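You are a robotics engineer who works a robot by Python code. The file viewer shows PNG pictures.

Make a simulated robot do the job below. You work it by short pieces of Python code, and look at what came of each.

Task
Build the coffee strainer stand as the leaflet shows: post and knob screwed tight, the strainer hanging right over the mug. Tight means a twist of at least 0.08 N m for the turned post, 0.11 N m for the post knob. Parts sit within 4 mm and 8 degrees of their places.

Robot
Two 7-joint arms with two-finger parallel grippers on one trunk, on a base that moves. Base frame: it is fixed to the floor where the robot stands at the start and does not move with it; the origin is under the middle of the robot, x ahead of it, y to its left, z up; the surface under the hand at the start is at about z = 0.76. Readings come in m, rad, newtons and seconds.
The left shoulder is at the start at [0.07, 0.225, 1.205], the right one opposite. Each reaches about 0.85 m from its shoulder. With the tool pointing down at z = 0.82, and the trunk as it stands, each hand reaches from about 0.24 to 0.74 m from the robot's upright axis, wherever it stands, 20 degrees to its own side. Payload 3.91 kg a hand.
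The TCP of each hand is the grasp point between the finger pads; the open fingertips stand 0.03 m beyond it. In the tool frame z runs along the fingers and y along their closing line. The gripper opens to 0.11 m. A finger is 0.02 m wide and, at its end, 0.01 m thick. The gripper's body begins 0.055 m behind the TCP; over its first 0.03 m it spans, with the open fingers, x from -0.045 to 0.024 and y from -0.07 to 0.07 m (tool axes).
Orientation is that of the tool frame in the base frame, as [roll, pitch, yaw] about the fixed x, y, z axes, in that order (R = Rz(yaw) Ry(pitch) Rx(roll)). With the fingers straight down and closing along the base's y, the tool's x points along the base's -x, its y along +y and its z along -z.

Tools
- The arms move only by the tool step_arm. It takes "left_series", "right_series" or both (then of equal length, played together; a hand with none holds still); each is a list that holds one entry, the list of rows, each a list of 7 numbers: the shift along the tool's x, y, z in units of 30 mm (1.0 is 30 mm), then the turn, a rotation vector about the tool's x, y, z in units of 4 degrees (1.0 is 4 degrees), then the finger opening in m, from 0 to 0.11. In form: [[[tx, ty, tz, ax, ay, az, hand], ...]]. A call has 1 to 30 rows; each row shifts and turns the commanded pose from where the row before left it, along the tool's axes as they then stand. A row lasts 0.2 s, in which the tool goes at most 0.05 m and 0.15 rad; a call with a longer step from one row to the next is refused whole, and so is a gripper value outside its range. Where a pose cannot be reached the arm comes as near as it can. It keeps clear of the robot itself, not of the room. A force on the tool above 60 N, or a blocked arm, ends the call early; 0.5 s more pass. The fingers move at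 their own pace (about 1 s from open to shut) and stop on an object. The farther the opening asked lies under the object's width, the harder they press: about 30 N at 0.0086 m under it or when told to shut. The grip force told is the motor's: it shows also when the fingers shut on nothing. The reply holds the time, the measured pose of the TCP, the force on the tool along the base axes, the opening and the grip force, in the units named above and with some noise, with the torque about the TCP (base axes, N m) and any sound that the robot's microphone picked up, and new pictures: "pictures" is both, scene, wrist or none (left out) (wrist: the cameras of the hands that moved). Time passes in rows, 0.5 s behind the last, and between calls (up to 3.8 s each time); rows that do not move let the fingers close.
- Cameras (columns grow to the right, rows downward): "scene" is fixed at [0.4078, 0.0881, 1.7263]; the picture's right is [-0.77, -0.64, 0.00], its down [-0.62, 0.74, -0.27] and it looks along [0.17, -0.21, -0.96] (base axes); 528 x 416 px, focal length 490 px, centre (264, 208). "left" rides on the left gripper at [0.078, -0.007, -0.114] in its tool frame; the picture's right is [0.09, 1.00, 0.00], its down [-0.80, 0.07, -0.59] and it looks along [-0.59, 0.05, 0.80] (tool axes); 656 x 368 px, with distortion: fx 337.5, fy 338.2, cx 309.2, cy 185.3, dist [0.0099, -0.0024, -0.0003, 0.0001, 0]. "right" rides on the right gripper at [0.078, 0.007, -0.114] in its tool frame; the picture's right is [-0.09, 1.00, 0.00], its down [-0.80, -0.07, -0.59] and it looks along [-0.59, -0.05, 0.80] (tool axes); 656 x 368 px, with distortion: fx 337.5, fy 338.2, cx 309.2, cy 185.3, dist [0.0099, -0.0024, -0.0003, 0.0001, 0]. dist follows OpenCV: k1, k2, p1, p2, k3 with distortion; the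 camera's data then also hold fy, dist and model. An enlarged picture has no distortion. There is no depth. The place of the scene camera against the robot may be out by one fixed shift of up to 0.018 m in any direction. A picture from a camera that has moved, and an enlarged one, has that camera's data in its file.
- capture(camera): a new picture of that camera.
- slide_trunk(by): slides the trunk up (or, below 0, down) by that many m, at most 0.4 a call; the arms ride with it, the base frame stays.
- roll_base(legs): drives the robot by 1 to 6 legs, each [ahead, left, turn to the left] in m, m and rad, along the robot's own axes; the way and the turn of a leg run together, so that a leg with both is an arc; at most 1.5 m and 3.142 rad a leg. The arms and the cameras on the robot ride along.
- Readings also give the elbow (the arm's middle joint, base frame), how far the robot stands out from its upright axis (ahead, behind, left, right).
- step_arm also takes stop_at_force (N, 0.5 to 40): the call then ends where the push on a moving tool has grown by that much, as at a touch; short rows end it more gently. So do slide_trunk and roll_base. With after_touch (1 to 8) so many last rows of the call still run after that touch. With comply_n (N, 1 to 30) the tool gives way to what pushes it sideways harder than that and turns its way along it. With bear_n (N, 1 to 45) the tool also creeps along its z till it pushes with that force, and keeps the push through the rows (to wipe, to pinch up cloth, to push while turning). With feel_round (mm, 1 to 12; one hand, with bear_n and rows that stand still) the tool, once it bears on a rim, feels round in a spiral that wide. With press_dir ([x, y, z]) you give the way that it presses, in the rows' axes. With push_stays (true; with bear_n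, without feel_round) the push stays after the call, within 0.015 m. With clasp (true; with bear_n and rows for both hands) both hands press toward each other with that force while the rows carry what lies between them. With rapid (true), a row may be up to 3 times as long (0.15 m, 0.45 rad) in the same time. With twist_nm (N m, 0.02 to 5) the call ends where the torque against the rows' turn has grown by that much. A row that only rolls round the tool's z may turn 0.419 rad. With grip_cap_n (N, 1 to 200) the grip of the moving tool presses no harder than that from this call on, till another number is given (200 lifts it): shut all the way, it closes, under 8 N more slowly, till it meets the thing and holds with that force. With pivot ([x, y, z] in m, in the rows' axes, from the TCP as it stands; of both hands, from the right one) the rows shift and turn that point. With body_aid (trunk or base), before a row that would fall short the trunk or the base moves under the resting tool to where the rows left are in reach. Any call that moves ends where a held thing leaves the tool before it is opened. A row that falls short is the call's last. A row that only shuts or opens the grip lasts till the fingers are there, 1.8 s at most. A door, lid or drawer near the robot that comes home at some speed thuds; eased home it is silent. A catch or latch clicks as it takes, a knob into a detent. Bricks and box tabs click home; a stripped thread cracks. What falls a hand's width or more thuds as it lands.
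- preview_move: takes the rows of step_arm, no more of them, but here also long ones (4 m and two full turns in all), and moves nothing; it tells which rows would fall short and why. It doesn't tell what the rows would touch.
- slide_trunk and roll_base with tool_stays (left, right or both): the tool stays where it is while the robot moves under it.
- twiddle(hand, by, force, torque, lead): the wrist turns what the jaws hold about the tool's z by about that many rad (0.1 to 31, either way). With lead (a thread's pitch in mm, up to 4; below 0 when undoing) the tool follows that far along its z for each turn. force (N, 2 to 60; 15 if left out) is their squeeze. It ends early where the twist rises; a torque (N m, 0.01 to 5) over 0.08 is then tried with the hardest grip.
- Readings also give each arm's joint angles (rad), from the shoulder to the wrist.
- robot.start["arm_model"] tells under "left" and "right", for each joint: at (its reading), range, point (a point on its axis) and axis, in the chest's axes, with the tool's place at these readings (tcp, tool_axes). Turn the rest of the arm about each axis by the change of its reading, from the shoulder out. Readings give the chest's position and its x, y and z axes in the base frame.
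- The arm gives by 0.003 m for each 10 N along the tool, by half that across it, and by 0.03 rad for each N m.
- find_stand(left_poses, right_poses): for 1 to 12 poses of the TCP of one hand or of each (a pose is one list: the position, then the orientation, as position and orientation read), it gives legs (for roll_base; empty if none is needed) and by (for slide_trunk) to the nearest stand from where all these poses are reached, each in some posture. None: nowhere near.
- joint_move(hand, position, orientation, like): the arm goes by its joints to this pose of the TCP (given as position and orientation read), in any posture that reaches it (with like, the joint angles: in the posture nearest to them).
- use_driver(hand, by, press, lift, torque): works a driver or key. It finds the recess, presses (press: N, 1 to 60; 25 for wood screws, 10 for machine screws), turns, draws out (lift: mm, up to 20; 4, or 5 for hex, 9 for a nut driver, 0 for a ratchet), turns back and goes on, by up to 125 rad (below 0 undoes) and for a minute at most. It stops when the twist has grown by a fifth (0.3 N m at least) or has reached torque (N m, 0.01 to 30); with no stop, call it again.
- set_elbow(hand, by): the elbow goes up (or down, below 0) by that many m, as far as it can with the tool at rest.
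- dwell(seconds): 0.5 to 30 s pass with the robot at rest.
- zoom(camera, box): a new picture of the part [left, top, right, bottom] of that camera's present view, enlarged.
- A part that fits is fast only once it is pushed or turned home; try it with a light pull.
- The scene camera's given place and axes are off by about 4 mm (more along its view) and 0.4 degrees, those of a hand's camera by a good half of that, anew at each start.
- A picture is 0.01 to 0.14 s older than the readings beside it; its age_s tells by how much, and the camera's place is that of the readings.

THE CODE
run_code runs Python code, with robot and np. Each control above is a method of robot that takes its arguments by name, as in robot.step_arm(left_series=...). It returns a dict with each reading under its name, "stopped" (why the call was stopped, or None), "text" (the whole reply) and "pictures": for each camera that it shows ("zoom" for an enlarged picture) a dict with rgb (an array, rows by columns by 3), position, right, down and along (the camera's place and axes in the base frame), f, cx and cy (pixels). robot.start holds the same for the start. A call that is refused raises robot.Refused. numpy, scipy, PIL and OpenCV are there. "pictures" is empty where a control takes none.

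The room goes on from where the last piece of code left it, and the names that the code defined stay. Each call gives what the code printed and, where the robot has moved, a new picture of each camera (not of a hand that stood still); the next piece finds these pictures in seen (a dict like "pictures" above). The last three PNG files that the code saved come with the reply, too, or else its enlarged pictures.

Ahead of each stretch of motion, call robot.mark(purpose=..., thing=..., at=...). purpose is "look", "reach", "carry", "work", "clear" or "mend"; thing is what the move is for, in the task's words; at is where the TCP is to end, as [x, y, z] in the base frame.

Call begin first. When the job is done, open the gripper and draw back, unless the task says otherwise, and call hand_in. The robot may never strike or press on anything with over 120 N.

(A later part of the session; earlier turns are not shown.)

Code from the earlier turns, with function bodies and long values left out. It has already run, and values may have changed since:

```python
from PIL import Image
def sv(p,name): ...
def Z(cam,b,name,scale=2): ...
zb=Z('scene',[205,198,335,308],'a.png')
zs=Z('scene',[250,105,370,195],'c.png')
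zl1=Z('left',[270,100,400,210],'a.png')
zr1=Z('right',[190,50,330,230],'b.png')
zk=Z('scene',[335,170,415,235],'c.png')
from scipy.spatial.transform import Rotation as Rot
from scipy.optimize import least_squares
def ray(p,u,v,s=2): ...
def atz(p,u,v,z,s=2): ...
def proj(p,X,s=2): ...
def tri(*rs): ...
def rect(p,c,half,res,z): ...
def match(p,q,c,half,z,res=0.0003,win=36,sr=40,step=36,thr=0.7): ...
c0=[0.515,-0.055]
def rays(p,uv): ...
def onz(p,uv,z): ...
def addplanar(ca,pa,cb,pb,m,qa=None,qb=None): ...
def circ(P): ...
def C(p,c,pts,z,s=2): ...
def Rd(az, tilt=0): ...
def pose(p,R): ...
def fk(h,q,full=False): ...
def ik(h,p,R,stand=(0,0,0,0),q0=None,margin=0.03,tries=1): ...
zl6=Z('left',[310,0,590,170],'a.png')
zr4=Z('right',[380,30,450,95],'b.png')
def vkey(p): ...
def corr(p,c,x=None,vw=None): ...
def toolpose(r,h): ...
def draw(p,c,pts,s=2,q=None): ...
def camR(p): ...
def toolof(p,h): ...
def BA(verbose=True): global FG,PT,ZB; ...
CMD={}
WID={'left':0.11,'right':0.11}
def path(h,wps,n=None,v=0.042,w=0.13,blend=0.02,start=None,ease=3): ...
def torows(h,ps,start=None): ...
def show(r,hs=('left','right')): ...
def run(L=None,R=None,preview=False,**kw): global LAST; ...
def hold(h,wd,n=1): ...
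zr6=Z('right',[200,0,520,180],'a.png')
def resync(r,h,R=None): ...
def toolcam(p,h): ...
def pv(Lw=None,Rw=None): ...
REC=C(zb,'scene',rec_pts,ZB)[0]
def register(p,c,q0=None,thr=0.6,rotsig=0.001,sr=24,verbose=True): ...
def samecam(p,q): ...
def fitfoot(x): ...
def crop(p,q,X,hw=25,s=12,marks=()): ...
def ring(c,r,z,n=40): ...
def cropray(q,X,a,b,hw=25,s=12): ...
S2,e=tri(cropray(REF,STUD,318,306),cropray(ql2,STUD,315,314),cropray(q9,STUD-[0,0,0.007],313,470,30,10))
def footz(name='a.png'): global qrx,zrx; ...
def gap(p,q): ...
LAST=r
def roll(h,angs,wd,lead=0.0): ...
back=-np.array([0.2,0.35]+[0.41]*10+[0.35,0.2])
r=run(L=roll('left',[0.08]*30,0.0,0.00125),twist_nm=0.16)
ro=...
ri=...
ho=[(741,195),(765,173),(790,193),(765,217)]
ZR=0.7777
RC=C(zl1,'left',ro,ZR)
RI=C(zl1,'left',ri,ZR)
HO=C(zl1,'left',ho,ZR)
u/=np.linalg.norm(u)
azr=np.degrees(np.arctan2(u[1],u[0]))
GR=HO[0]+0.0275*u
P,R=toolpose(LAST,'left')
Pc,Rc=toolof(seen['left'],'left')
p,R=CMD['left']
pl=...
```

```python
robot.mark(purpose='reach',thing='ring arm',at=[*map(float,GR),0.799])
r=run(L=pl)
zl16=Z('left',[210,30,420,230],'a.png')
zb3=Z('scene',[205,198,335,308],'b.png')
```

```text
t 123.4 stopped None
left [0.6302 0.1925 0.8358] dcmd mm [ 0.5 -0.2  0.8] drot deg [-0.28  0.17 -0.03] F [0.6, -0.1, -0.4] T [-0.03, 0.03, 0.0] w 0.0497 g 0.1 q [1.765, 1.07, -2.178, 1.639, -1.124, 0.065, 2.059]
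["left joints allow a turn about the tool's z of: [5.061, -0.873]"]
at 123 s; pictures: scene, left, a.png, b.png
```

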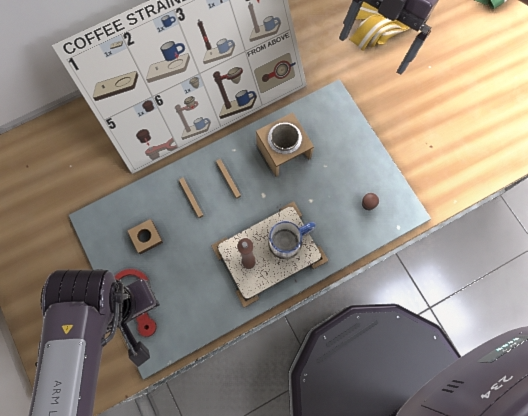

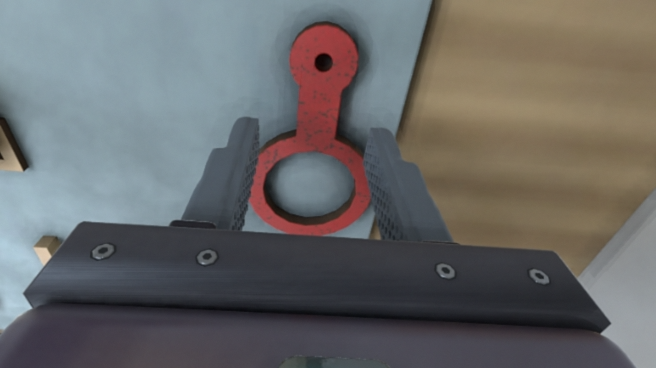

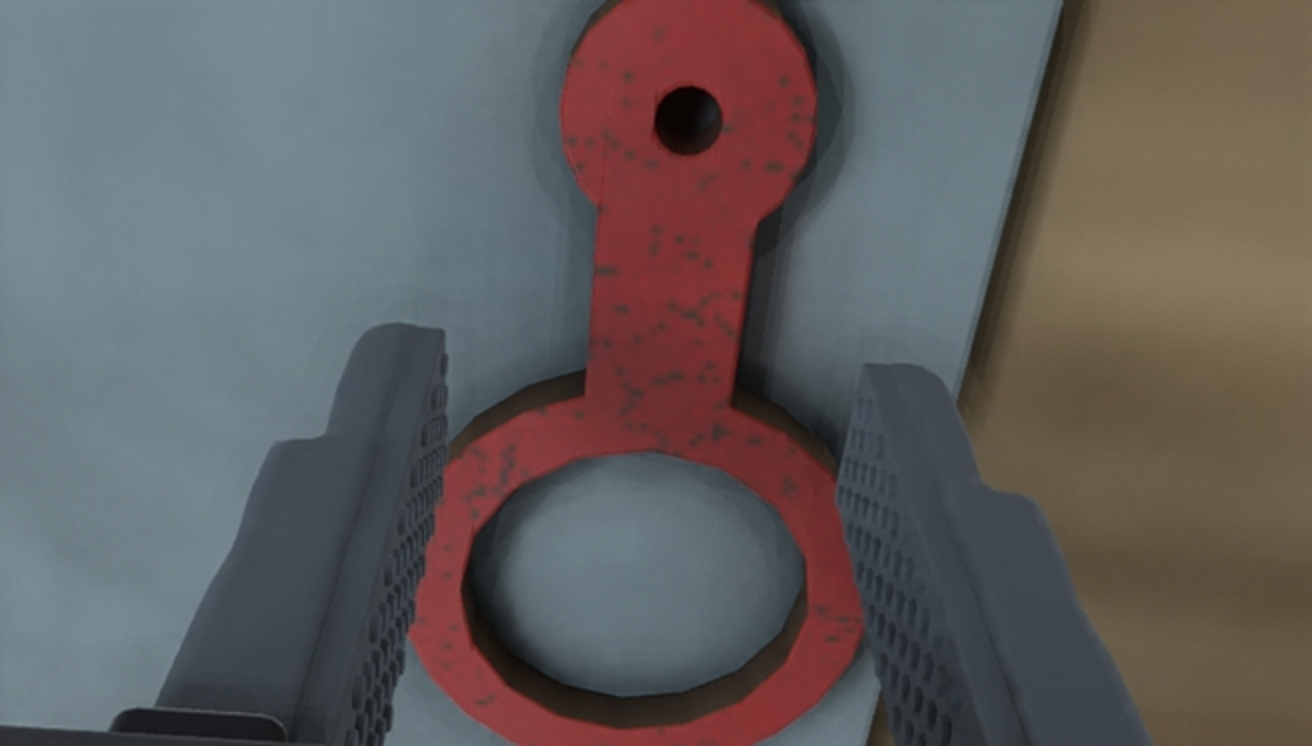

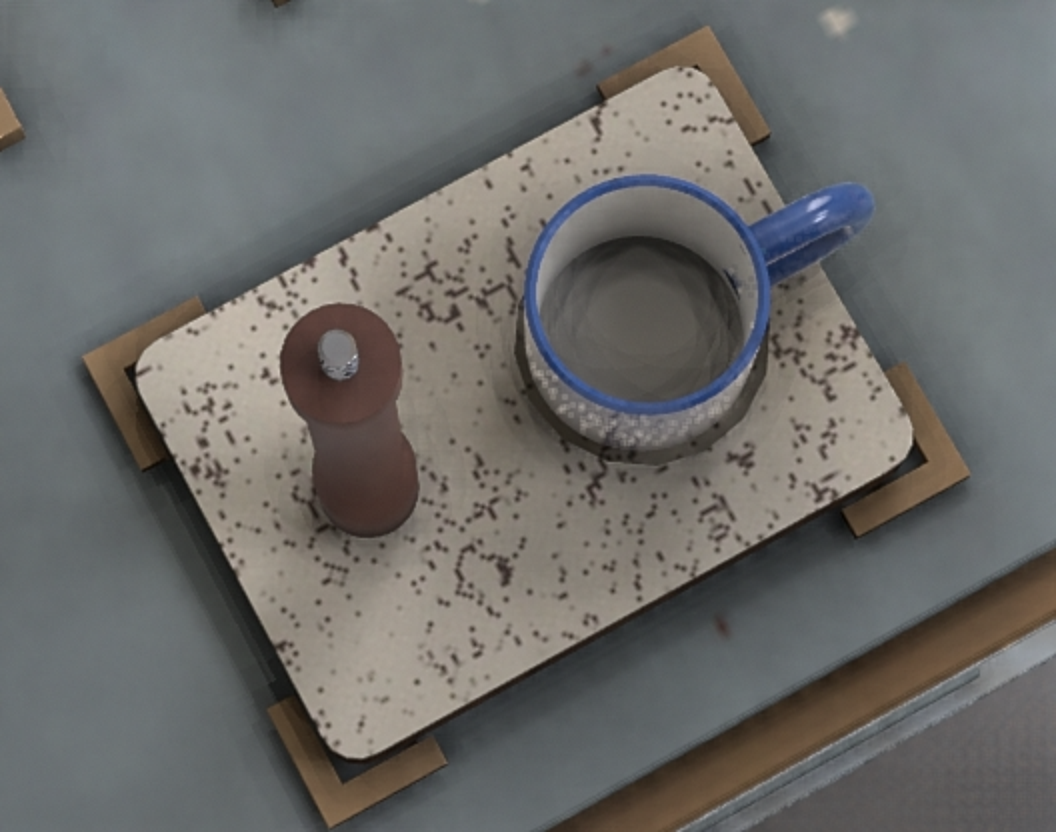

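```python
def baseshift(znew):
    m,_,_=match(corr(zb,'scene'),corr(znew,'scene'),c0,0.12,ZB,sr=14,win=26,step=20,thr=0.85)
    Xa=np.array([x for x,y,_ in m])[:,:2];Xb=np.array([y for x,y,_ in m])[:,:2]
    ax=np.array([0.363,0.932]);d=Xa-np.array([0.5185,-0.054])
    k=(np.linalg.norm(Xa-REC0,axis=1)>0.043)&(abs(d@ax)<0.078)&(abs(d@[ax[1],-ax[0]])<0.05);Xa,Xb=Xa[k],Xb[k]
    def T(x,X): c,s=np.cos(x[2]),np.sin(x[2]);return (X-STUD0[:2])@np.array([[c,s],[-s,c]])+STUD0[:2]+x[:2]
    s=least_squares(lambda x:(T(x,Xa)-Xb).ravel()/0.0001,np.zeros(3),loss='cauchy',x_scale=0.001)
    print('base moved mm',np.round(s.x[:2]*1000,2),'deg',round(np.degrees(s.x[2]),2),len(Xa))
    return T(s.x,STUD0[:2]),T(s.x,REC0),np.degrees(s.x[2])
STUD0=S2.copy();REC0=REC.copy()
sxy,REC,dth=baseshift(zb3);STUD=np.r_[sxy,STUD0[2]];REF=corr(zb3,'scene');AX=-111.3+dth
print(STUD,REC,np.degrees(np.arctan2(*(REC-sxy)[::-1])),np.linalg.norm(REC-sxy))
pt3=[(340,303),(385,322),(402,362),(385,405),(342,423),(298,405),(280,362),(298,320)]
print('post top',C(zb3,'scene',pt3,ZB+0.165),atz(REF,338,347,ZB+0.1825))
qt=toolcam(zl16,'left')
ri2=[(461,592),(472,530),(517,486),(585,459),(657,450),(722,469),(777,508),(805,560),(806,620),(785,675),(735,714),(665,728),(590,720),(525,692),(478,648)]
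ho2=[(653,120),(663,94),(688,85),(713,95),(723,121),(713,146),(688,156),(663,146)]
for z in (0.057,0.058,0.059,0.060,0.061):
    a=circ([atz(qt,u,v,z) for u,v in ri2]);b=circ([atz(qt,u,v,z) for u,v in ho2]);n=[atz(qt,u,v,z)[:2] for u,v in [(598,205),(584,396),(758,222),(730,406)]]
    print(z,a,b,round(np.linalg.norm(a[0]-b[0]),4),np.round(n,4).tolist())
print(atz(qt,584,396,0.059),[atz(qt,586,370,z)[:2] for z in (0.067,0.068,0.069)])
print(tri(ray(corr(zl16,'left'),584,396),ray(corr(zl1,'left'),606,345),ray(corr(zl6,'left'),943,163)),toolof(zl16,'left')[0])
```

```text
base moved mm [ 0.58 -0.22] deg 0.14 181
[ 0.5355 -0.0123  0.798 ] [ 0.5069 -0.0868] -111.02046009523828 0.07981430587310796
post top (array([ 0.5361, -0.0115]), np.float64(0.0258), 0.1) [ 0.536  -0.0114  0.9687]
0.057 (array([-0.0506,  0.0033]), np.float64(0.0587), 0.74) (array([0.0287, 0.0027]), np.float64(0.0092), 0.07) 0.0793 [[0.0165, -0.0082], [-0.0127, -0.0082], [0.0161, 0.0138], [-0.0125, 0.0137]]
0.058 (array([-0.0514,  0.0034]), np.float64(0.059), 0.75) (array([0.0284, 0.0027]), np.float64(0.0092), 0.07) 0.0798 [[0.0161, -0.0082], [-0.0133, -0.0082], [0.0157, 0.0139], [-0.013, 0.0139]]
0.059 (array([-0.0521,  0.0035]), np.float64(0.0594), 0.75) (array([0.0281, 0.0028]), np.float64(0.0093), 0.07) 0.0802 [[0.0158, -0.0082], [-0.0138, -0.0082], [0.0153, 0.014], [-0.0136, 0.014]]
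0.06 (array([-0.0529,  0.0035]), np.float64(0.0597), 0.76) (array([0.0278, 0.0029]), np.float64(0.0094), 0.07) 0.0807 [[0.0154, -0.0082], [-0.0144, -0.0082], [0.015, 0.0142], [-0.0141, 0.0141]]
0.061 (array([-0.0537,  0.0036]), np.float64(0.0601), 0.76) (array([0.0275, 0.0029]), np.float64(0.0094), 0.07) 0.0812 [[0.015, -0.0082], [-0.0149, -0.0082], [0.0146, 0.0143], [-0.0146, 0.0143]]
[-0.0138 -0.0082  0.059 ] [array([-0.0136, -0.0082]), array([-0.0141, -0.0082]), array([-0.0146, -0.0082])]
(array([0.6391, 0.1779, 0.7767]), [0.88, 0.4, 0.76]) [0.6307 0.191  0.8348]
at 123 s; pictures: none, as the robot has not moved
```

```python
p,R=CMD['left'];t=p+R@[0.0004,0.0028,0.0364]
pl=path('left',[(p+R@[0.0004,0.0028,0.02],R,0.05),(t,R,0.05)],v=0.014,ease=2,blend=0.004)
pl+=[(t,R,0.0)]*3
r=run(L=pl)
zl17=Z('left',[220,50,410,240],'a.png')
```

```text
t 125.8 stopped None
left [0.6301 0.1957 0.8002] dcmd mm [-0.2  0.2  1.6] drot deg [-0.13  0.24 -0.03] F [-0.5, 1.9, 3.2] T [0.03, -0.03, 0.01] w 0.021 g 29.9 q [1.663, 1.044, -2.162, 1.58, -1.054, 0.044, 2.039]
["left joints allow a turn about the tool's z of: [5.061, -1.047]"]
at 126 s; pictures: scene, left, a.png
```

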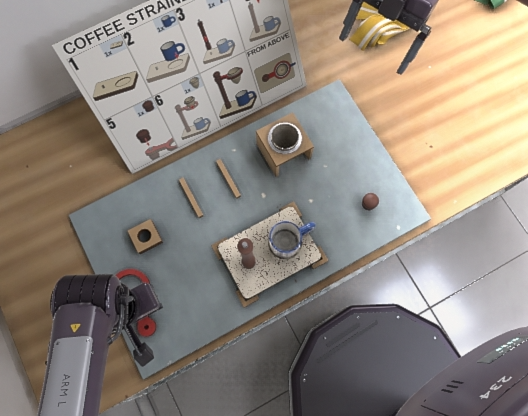

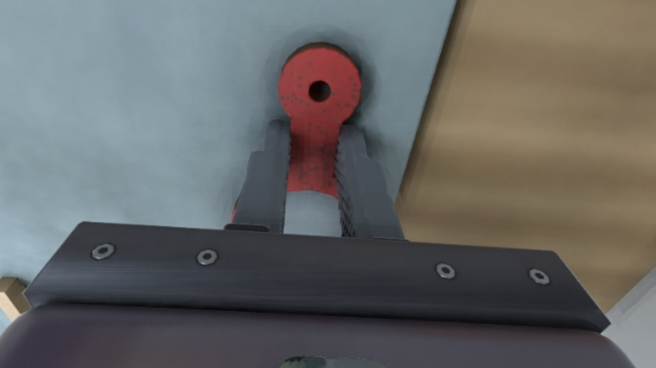

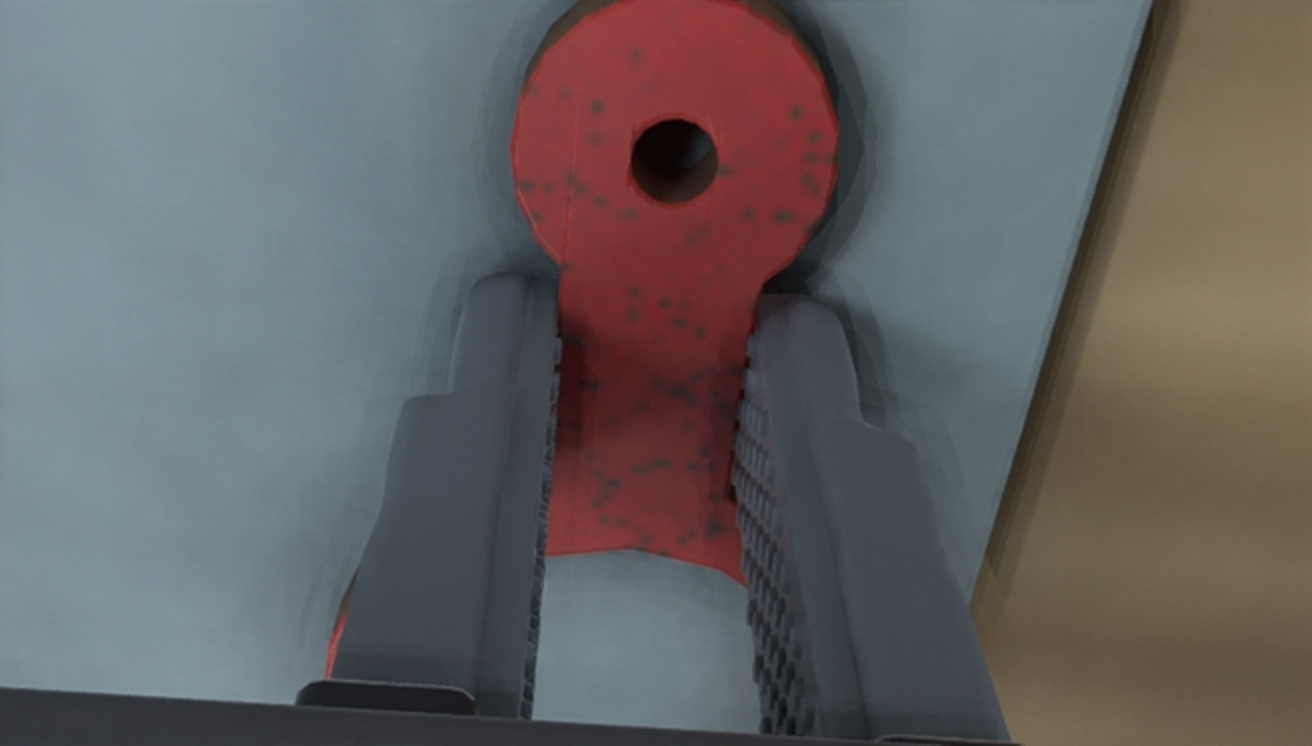

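```python
qt=toolcam(zl17,'left')
ho3=[(631,162),(644,131),(676,118),(707,131),(719,160),(706,191),(674,204),(643,192)]
for z in (0.021,0.022,0.023,0.024): print(z,circ([atz(qt,u,v,z) for u,v in ho3]),circ([atz(qt,u,v,z) for u,v in [(511,150),(528,77),(580,15),(760,15),(820,65),(838,130),(830,205),(800,252),(530,228)]]))
HT=np.r_[circ([atz(qt,u,v,0.0228) for u,v in ho3])[0],0.0228]
PTOP=np.array([0.5358,-0.0119]);ZSH=ZB+0.165
Rp=Rd(AX+180);tp=np.r_[PTOP,0]-Rp@[HT[0],HT[1],0];print(tp)
robot.mark(purpose='carry',thing='ring arm',at=[*map(float,tp[:2]),0.983])
p,R=CMD['left']
pl=path('left',[(p+[0,0,0.05],R,0),([0.60,0.135,1.0],Rd(128),0),([*tp[:2],1.022],Rp,0),([*tp[:2],1.005],Rp,0)],v=0.032,w=0.11,blend=0.012)
run(L=pl,preview=True)
r=run(L=pl)
zl18=Z('left',[250,20,390,140],'a.png')
```

```text
0.021 (array([ 0.0278, -0.    ]), np.float64(0.0091), 0.02) (array([ 0.0279, -0.    ]), np.float64(0.0338), 0.2)
0.022 (array([0.0274, 0.0001]), np.float64(0.0091), 0.02) (array([0.0275, 0.    ]), np.float64(0.034), 0.21)
0.023 (array([0.027 , 0.0001]), np.float64(0.0092), 0.02) (array([0.0271, 0.0001]), np.float64(0.0343), 0.21)
0.024 (array([0.0266, 0.0002]), np.float64(0.0093), 0.02) (array([0.0268, 0.0001]), np.float64(0.0345), 0.21)
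[ 0.5259 -0.0371  0.    ]
19 rows: every row is in reach
t 130.1 stopped None
left [ 0.5241 -0.0372  1.0071] dcmd mm [-1.8 -0.1  2.1] drot deg [-0.34 -0.09 -0.14] F [-0.6, -0.2, 0.0] T [0.03, -0.01, 0.0] w 0.021 g 29.9 q [2.201, 0.546, -2.087, 1.976, -1.203, 0.415, 1.309]
["left joints allow a turn about the tool's z of: [4.363, -1.745]"]
at 130 s; pictures: scene, left, a.png
```

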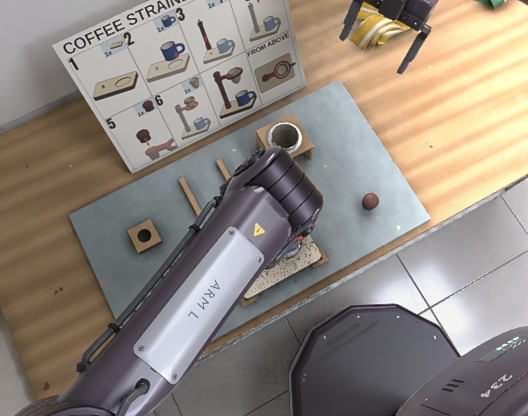

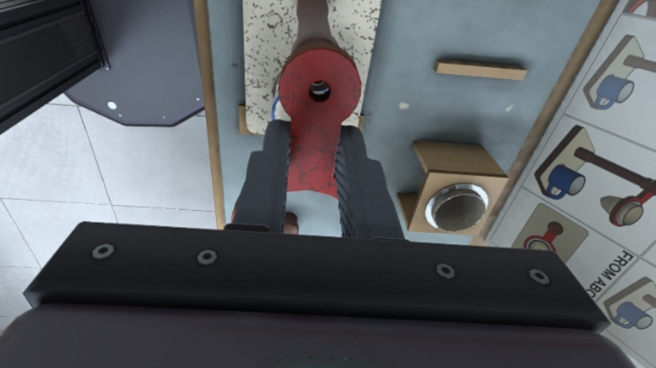

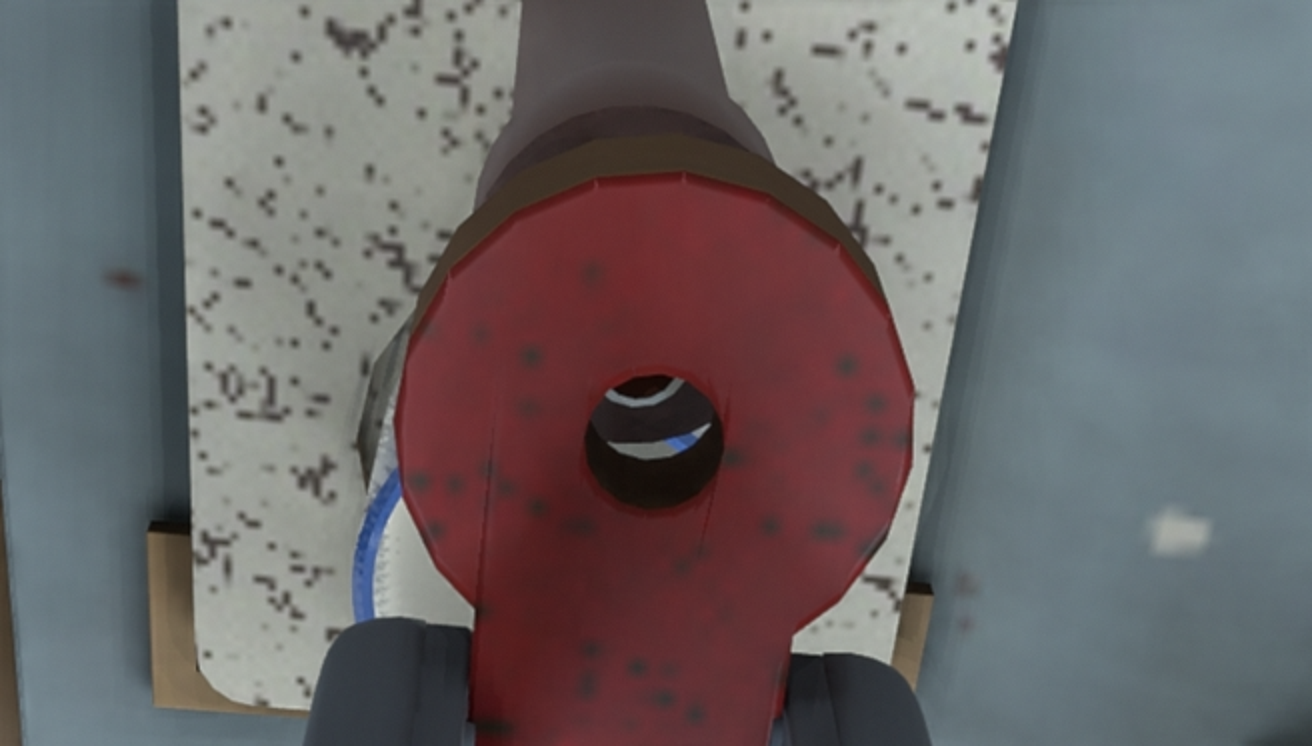

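```python
qt=toolcam(zl18,'left')
shp=[(500,168),(530,138),(560,121),(630,105),(700,119),(735,141),(615,443),(645,444),(680,436),(705,424)]
for z in (0.052,0.054,0.055,0.056,0.057,0.058): print(z,circ([atz(qt,u,v,z) for u,v in shp]),circ([atz(qt,u,v,z-0.016) for u,v in [(606,397),(622,406),(645,408),(668,399),(686,381)]]))
print('hole',circ([atz(qt,u,v,0.0228) for u,v in [(585,440),(605,392),(655,374),(705,394),(724,440),(704,490),(654,510),(604,490)]]))
zl19=robot.zoom(camera='left',box=[235,0,395,140])['pictures']['zoom']
ql=register(zl19,'left');q18=samecam(zl18,ql)
print('world shoulder',circ([atz(q18,u,v,ZSH) for u,v in shp]))
Pt,Rt=toolof(zl18,'left');print(Pt,np.degrees(Rot.from_matrix(Rt@CMD['left'][1].T).as_rotvec()))
# tool pose from the registered camera
def toolreg(q,h):
    qt=toolcam(q,h);Rt=camR(q)@camR(qt).T;return q['position']-Rt@qt['position'],Rt
Pt,Rt=toolreg(q18,'left');print(Pt,np.degrees(Rot.from_matrix(Rt@CMD['left'][1].T).as_rotvec()),'hole',Pt+Rt@HT)
```

```text
0.052 (array([ 0.0284, -0.0012]), np.float64(0.0255), 0.04) (array([ 0.0283, -0.0008]), np.float64(0.0076), 0.02)
0.054 (array([ 0.0278, -0.0011]), np.float64(0.0258), 0.04) (array([ 0.0276, -0.0006]), np.float64(0.0077), 0.02)
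0.055 (array([ 0.0275, -0.0011]), np.float64(0.0259), 0.04) (array([ 0.0273, -0.0006]), np.float64(0.0077), 0.02)
0.056 (array([ 0.0272, -0.001 ]), np.float64(0.0261), 0.04) (array([ 0.027 , -0.0005]), np.float64(0.0078), 0.02)
0.057 (array([ 0.0269, -0.001 ]), np.float64(0.0263), 0.04) (array([ 0.0266, -0.0005]), np.float64(0.0078), 0.02)
0.058 (array([ 0.0266, -0.0009]), np.float64(0.0264), 0.04) (array([ 0.0263, -0.0004]), np.float64(0.0079), 0.02)
hole (array([0.0271, 0.0001]), np.float64(0.0092), 0.05)
reg n 83 shift mm [ 2.08 -1.12 -0.8 ] rot mrad [-0.71 -0.71  1.69] med res mm 0.027
world shoulder (array([ 0.536 , -0.0128]), np.float64(0.0258), 0.04)
[ 0.5249 -0.0377  1.006 ] [-0.2944 -0.029  -0.0707]
[ 0.5269 -0.0389  1.0052] [-0.3401 -0.0418 -0.173 ] hole [ 0.5369 -0.0138  0.9823]
at 130 s; pictures: 137_zoom.png
```

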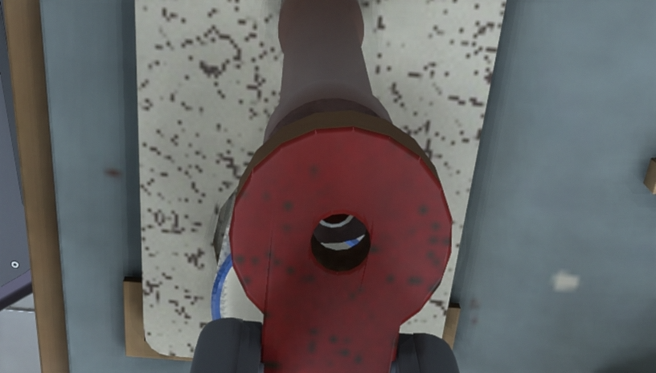

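```python
p,R=CMD['left'];t=p+R@[0.0004,-0.0009,0]
pl=[(t-[0,0,d],R,0.0) for d in (0.002,0.004,0.006,0.008,0.011,0.014,0.017,0.0195,0.0215,0.023,0.0245,0.026)]
r=run(L=pl,stop_at_force=4)
zl20=Z('left',[250,20,390,140],'a.png')
```

```text
t 133.3 stopped stopped in row 12 (left hand): the force on the tool changed by as much as was asked; the commanded pose now lies on the row's line, as far along as the tool got
left [ 0.5249 -0.0369  0.9828] dcmd mm [-0.3 -0.5  3.8] drot deg [-0.3   0.02 -0.03] F [-0.2, 0.8, -0.5] T [0.01, 0.03, 0.01] w 0.021 g 30.3 q [2.162, 0.536, -2.122, 1.976, -1.159, 0.368, 1.318]
["left joints allow a turn about the tool's z of: [4.363, -1.745]", "stopped in row 12 (left hand): the force on the tool changed by as much as was asked; the commanded pose now lies on the row's line, as far along as the tool got"]
at 133 s; pictures: scene, left, a.png
```

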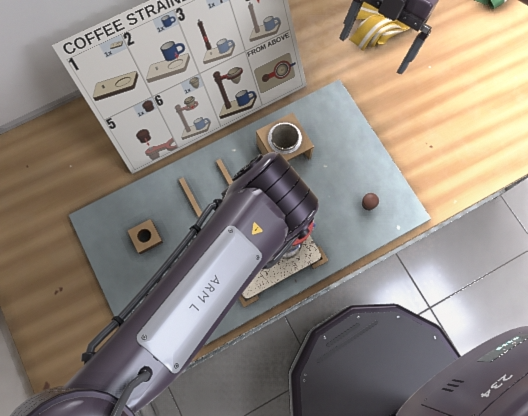

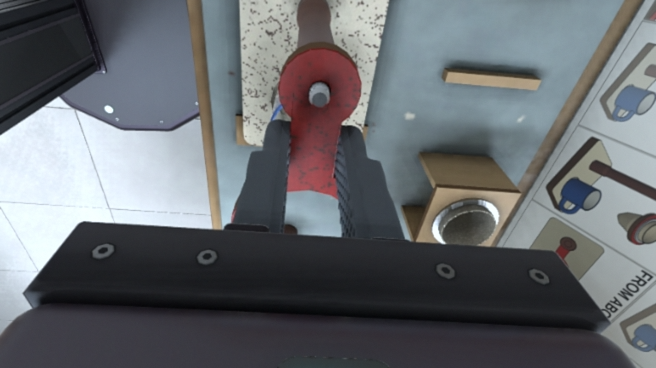

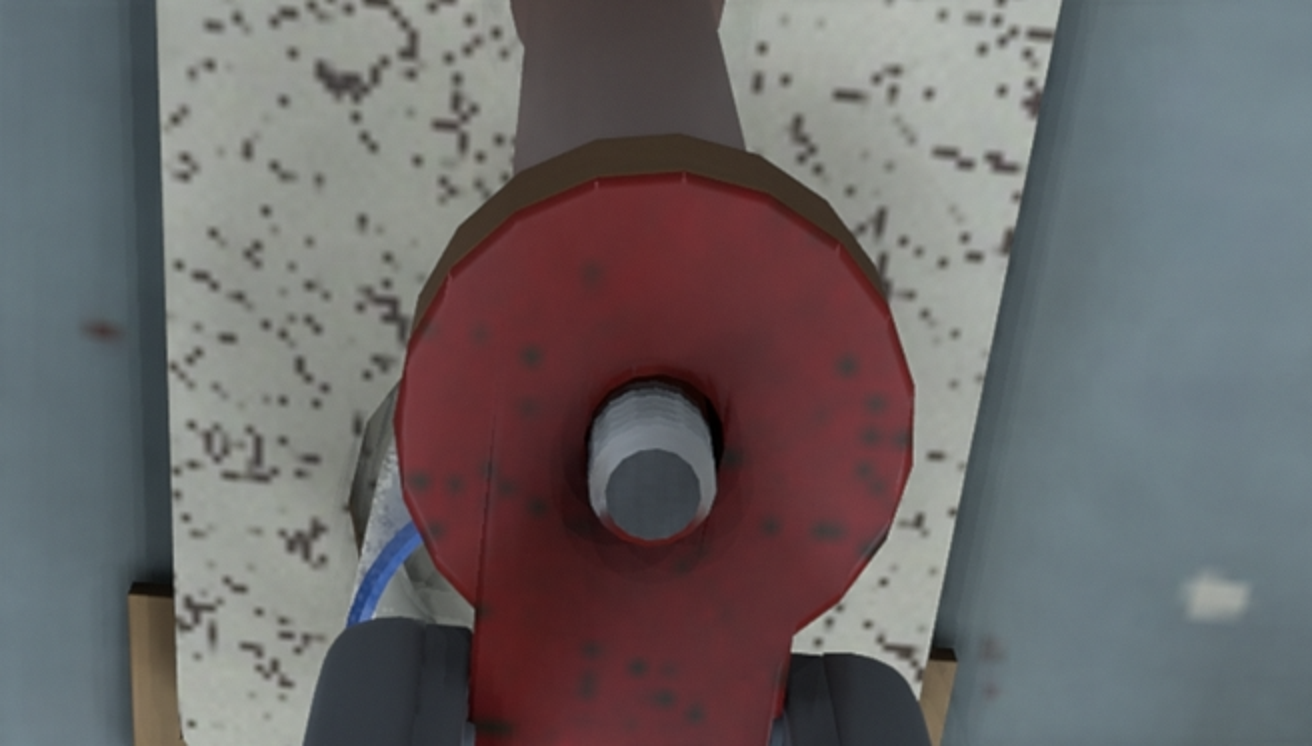

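```python
qt=toolcam(zl20,'left')
for z in (0.013,0.0143,0.0155): print(z,atz(qt,653,495,z))
zr11=Z('right',[410,60,470,115],'a.png')
zr12=Z('right',[215,55,325,175],'b.png')
print(LAST['left_elbow'],LAST['right_elbow'])
```

```text
0.013 [ 0.0275 -0.0003  0.013 ]
0.0143 [ 0.027  -0.0002  0.0143]
0.0155 [ 0.0265 -0.0001  0.0155]
[0.4626, 0.2383, 1.3408] [0.3043, -0.424, 1.2675]
at 133 s; pictures: a.png, b.png
```

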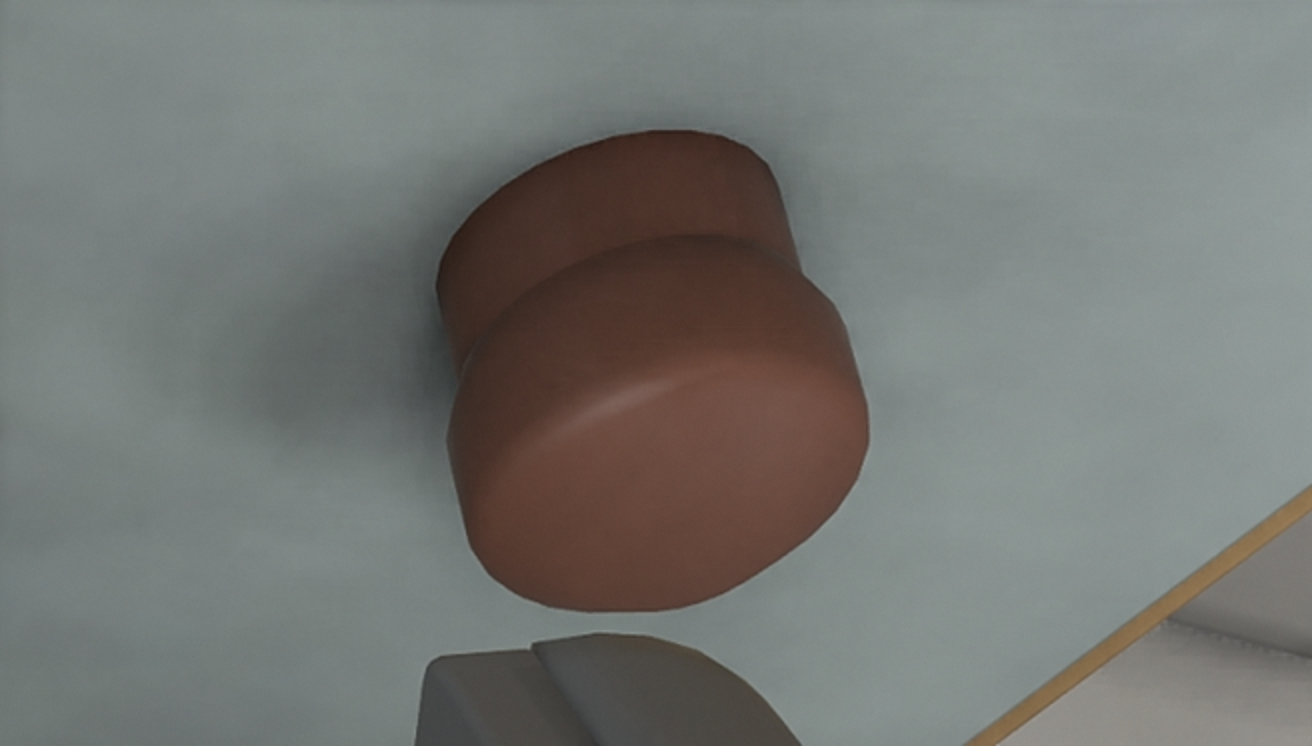

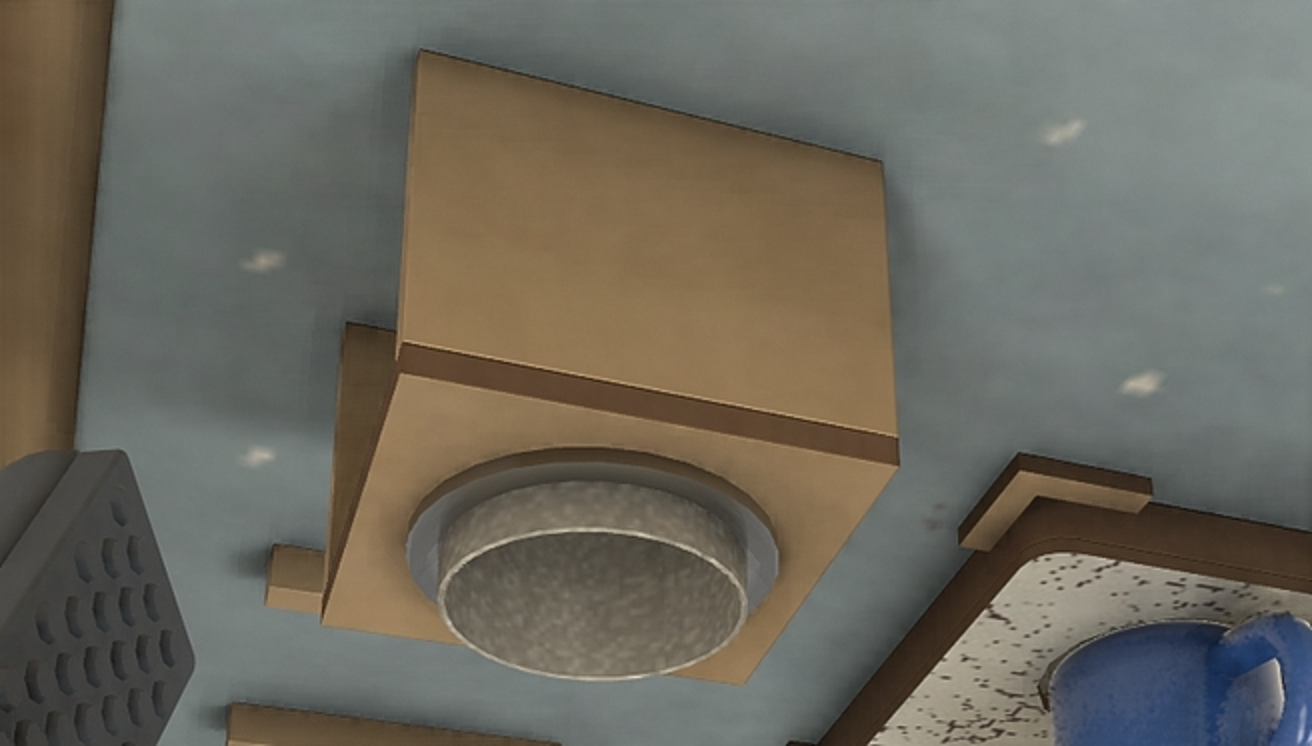

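```python
zz=robot.zoom(camera='right',box=[285,135,395,210])['pictures']['zoom']
qrr=register(zz,'right',thr=0.5,rotsig=0.003)
q11=samecam(zr11,qrr);q12=samecam(zr12,qrr)
KN=tri(ray(corr(zk,'scene'),473,397),ray(corr(zr1,'right'),717,164),ray(corr(zr4,'right'),652,393),ray(corr(zr6,'right'),1170,460))[0];print(KN)
ZM=0.768
b=circ([atz(q11,u,v,ZM) for u,v in [(437,285),(452,237),(500,188),(580,146),(660,129),(725,136),(765,160)]]);print('knob foot',b)
mk=[ring(b[0],0.015,ZM,60),ring(b[0],0.017,ZM+0.017,60),ring(b[0],0.017,ZM+0.026,60),ring(b[0],0.009,ZM+0.031,60)]
Image.fromarray(draw(zr11,'right',np.vstack(mk),q=q11)).save('a.png')
st_s=[(310,183),(395,215),(431,295),(395,375),(310,407),(225,375),(187,297),(225,215)]
st_r=[(438,600),(470,555),(530,533),(595,527),(680,541),(735,575),(748,610),(715,655),(660,674),(600,681),(520,672),(460,640)]
fl_s=[(307,176),(410,213),(455,310),(415,405),(310,450),(205,410),(159,315),(200,220)]
for z in (0.844,0.846,0.848,0.85): print('collar',z,C(zs,'scene',st_s,z),circ([atz(q12,u,v,z) for u,v in st_r]))
for z in (0.833,0.835,0.837): print('flange',z,C(zs,'scene',fl_s,z),circ([atz(q12,u,v,z) for u,v in [(407,552),(430,510),(500,474),(590,460),(690,477),(755,520),(779,565)]]))
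p,R=CMD['left'];CMD['left']=(p+[0,0,0.0025],R);p,R=CMD['left']
pl=hold('left',0.045,1);WID['left']=0.045
pl+=path('left',[(p+[0,0,0.035],R,0.045),([0.45,-0.20,1.01],Rd(105),0.06),([*KN[:2],0.93],Rd(120),0.06),([*KN[:2],0.85],Rd(120),0.06)],blend=0.015)
run(L=pl,preview=True)
run(L=pl+[(np.r_[KN[:2],0.83],Rd(120),0.06),(np.r_[KN[:2],0.805],Rd(120),0.06)],preview=True)
```

```text
reg n 121 shift mm [ 1.03  0.18 -2.7 ] rot mrad [-2.43  2.51  0.49] med res mm 0.019
[ 0.4295 -0.2605  0.7902]
knob foot (array([ 0.4299, -0.2601]), np.float64(0.0278), 0.03)
collar 0.844 (array([ 0.6344, -0.239 ]), np.float64(0.0535), 0.15) (array([ 0.6343, -0.2345]), np.float64(0.055), 0.28)
collar 0.846 (array([ 0.6339, -0.2383]), np.float64(0.0534), 0.15) (array([ 0.6339, -0.238 ]), np.float64(0.0544), 0.27)
collar 0.848 (array([ 0.6334, -0.2376]), np.float64(0.0533), 0.15) (array([ 0.6335, -0.2415]), np.float64(0.0538), 0.27)
collar 0.85 (array([ 0.6329, -0.2368]), np.float64(0.0532), 0.15) (array([ 0.633, -0.245]), np.float64(0.0532), 0.27)
flange 0.833 (array([ 0.6349, -0.2397]), np.float64(0.0658), 0.26) (array([ 0.6347, -0.2319]), np.float64(0.0661), 0.45)
flange 0.835 (array([ 0.6344, -0.2389]), np.float64(0.0657), 0.26) (array([ 0.6342, -0.2352]), np.float64(0.0654), 0.45)
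flange 0.837 (array([ 0.6339, -0.2382]), np.float64(0.0655), 0.26) (array([ 0.6338, -0.2385]), np.float64(0.0647), 0.44)
14 rows: every row is in reach
16 rows: every row is in reach
at 133 s; pictures: scene, a.png
```

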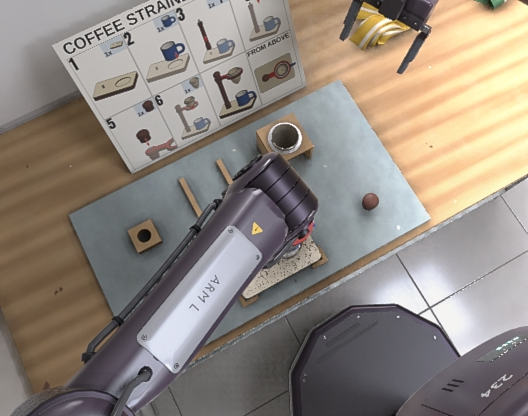

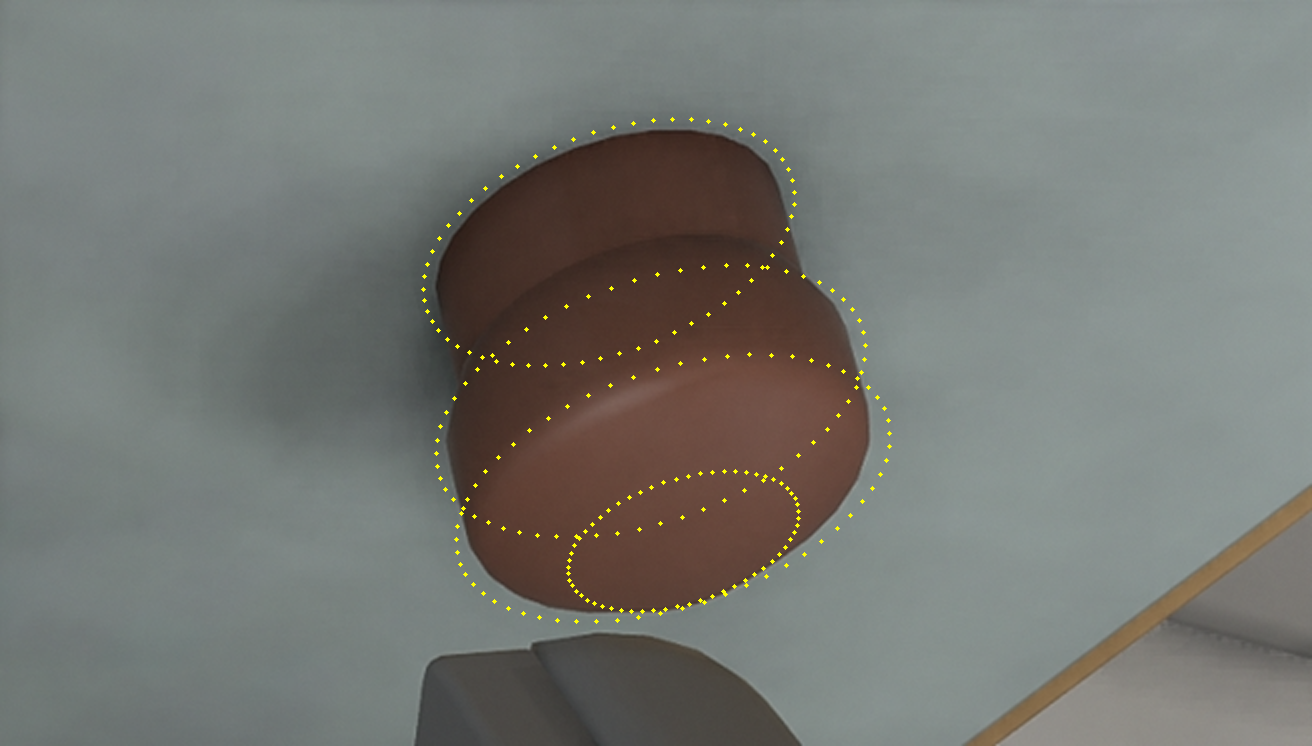

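```python
robot.mark(purpose='clear',thing='ring arm',at=list(map(float,p+[0,0,0.035])))
r=run(L=hold('left',0.045,1))
zl21=Z('left',[230,20,400,235],'a.png')
```

```text
t 134.8 stopped None
left [ 0.5253 -0.0371  0.9808] dcmd mm [ 0.1 -0.7 -0.7] drot deg [-0.3   0.02 -0.03] F [0.2, 0.4, -0.6] T [0.0, -0.02, -0.01] w 0.0451 g 0.0 q [2.161, 0.536, -2.124, 1.976, -1.159, 0.367, 1.318]
["left joints allow a turn about the tool's z of: [4.363, -1.745]"]
at 135 s; pictures: scene, left, a.png
```

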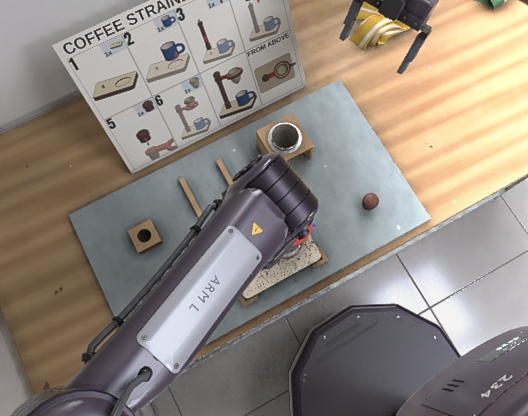

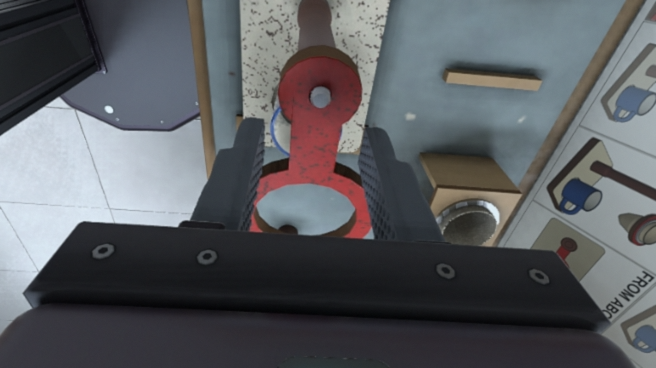

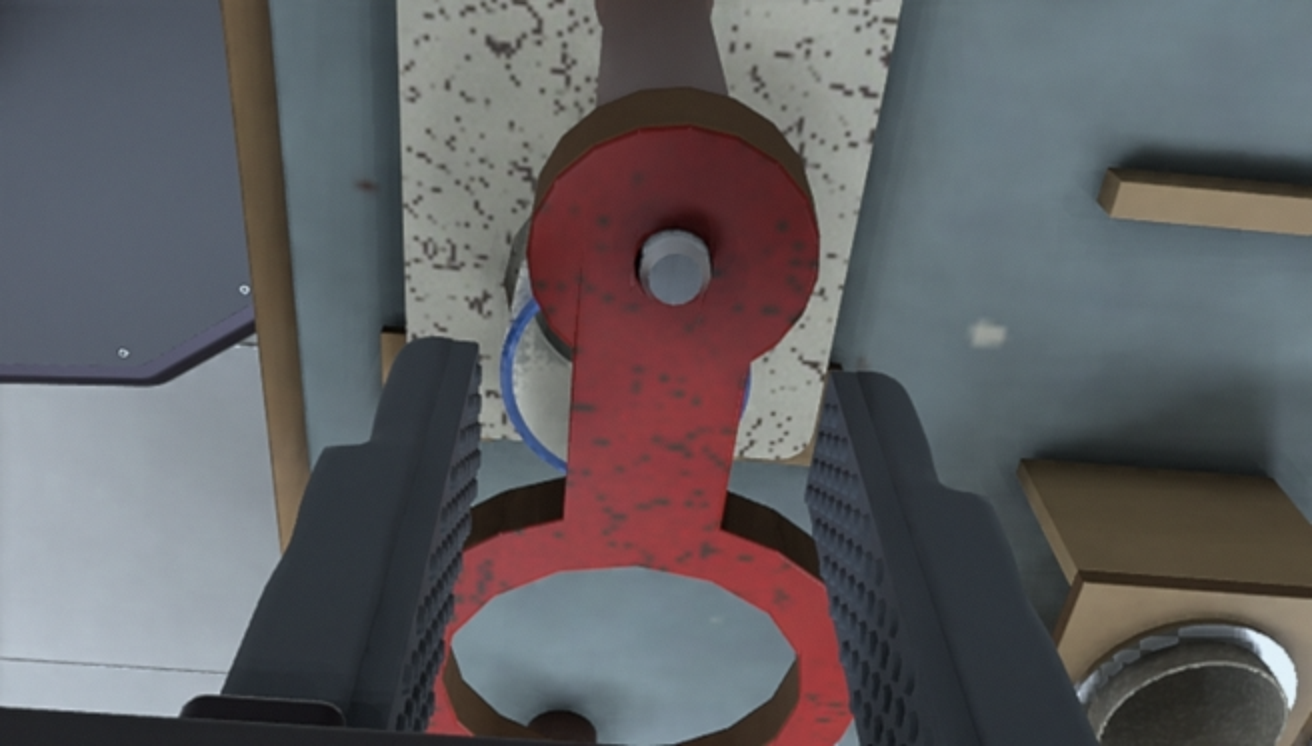

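```python
qt=toolcam(zl21,'left')
# droop estimate from the neck/ring corners (41.5 mm from the hole, 22 mm apart)
for z in (0.023,0.026,0.029,0.032): print(z,atz(qt,563,519,z),atz(qt,721,529,z))
robot.mark(purpose='reach',thing='post knob',at=[*map(float,KN[:2]),0.805])
r=run(L=pl[1:])
zl22=Z('left',[250,20,390,160],'a.png')
zb4=Z('scene',[205,198,335,308],'b.png')
```

```text
0.023 [-0.0126 -0.0107  0.023 ] [-0.0123  0.0111  0.023 ]
0.026 [-0.0146 -0.0108  0.026 ] [-0.0143  0.0115  0.026 ]
0.029 [-0.0167 -0.0108  0.029 ] [-0.0164  0.012   0.029 ]
0.032 [-0.0187 -0.0109  0.032 ] [-0.0184  0.0124  0.032 ]
t 137.9 stopped None
left [ 0.4292 -0.2616  0.8517] dcmd mm [-0.3 -1.1  1.7] drot deg [-0.03 -0.06 -0.02] F [-0.3, -0.7, 0.6] T [0.01, -0.01, 0.03] w 0.0598 g 0.1 q [1.719, -0.232, -2.032, 1.367, -1.108, 0.232, 2.454]
["left joints allow a turn about the tool's z of: [1.396, -0.698]"]
at 138 s; pictures: scene, left, a.png, b.png
```

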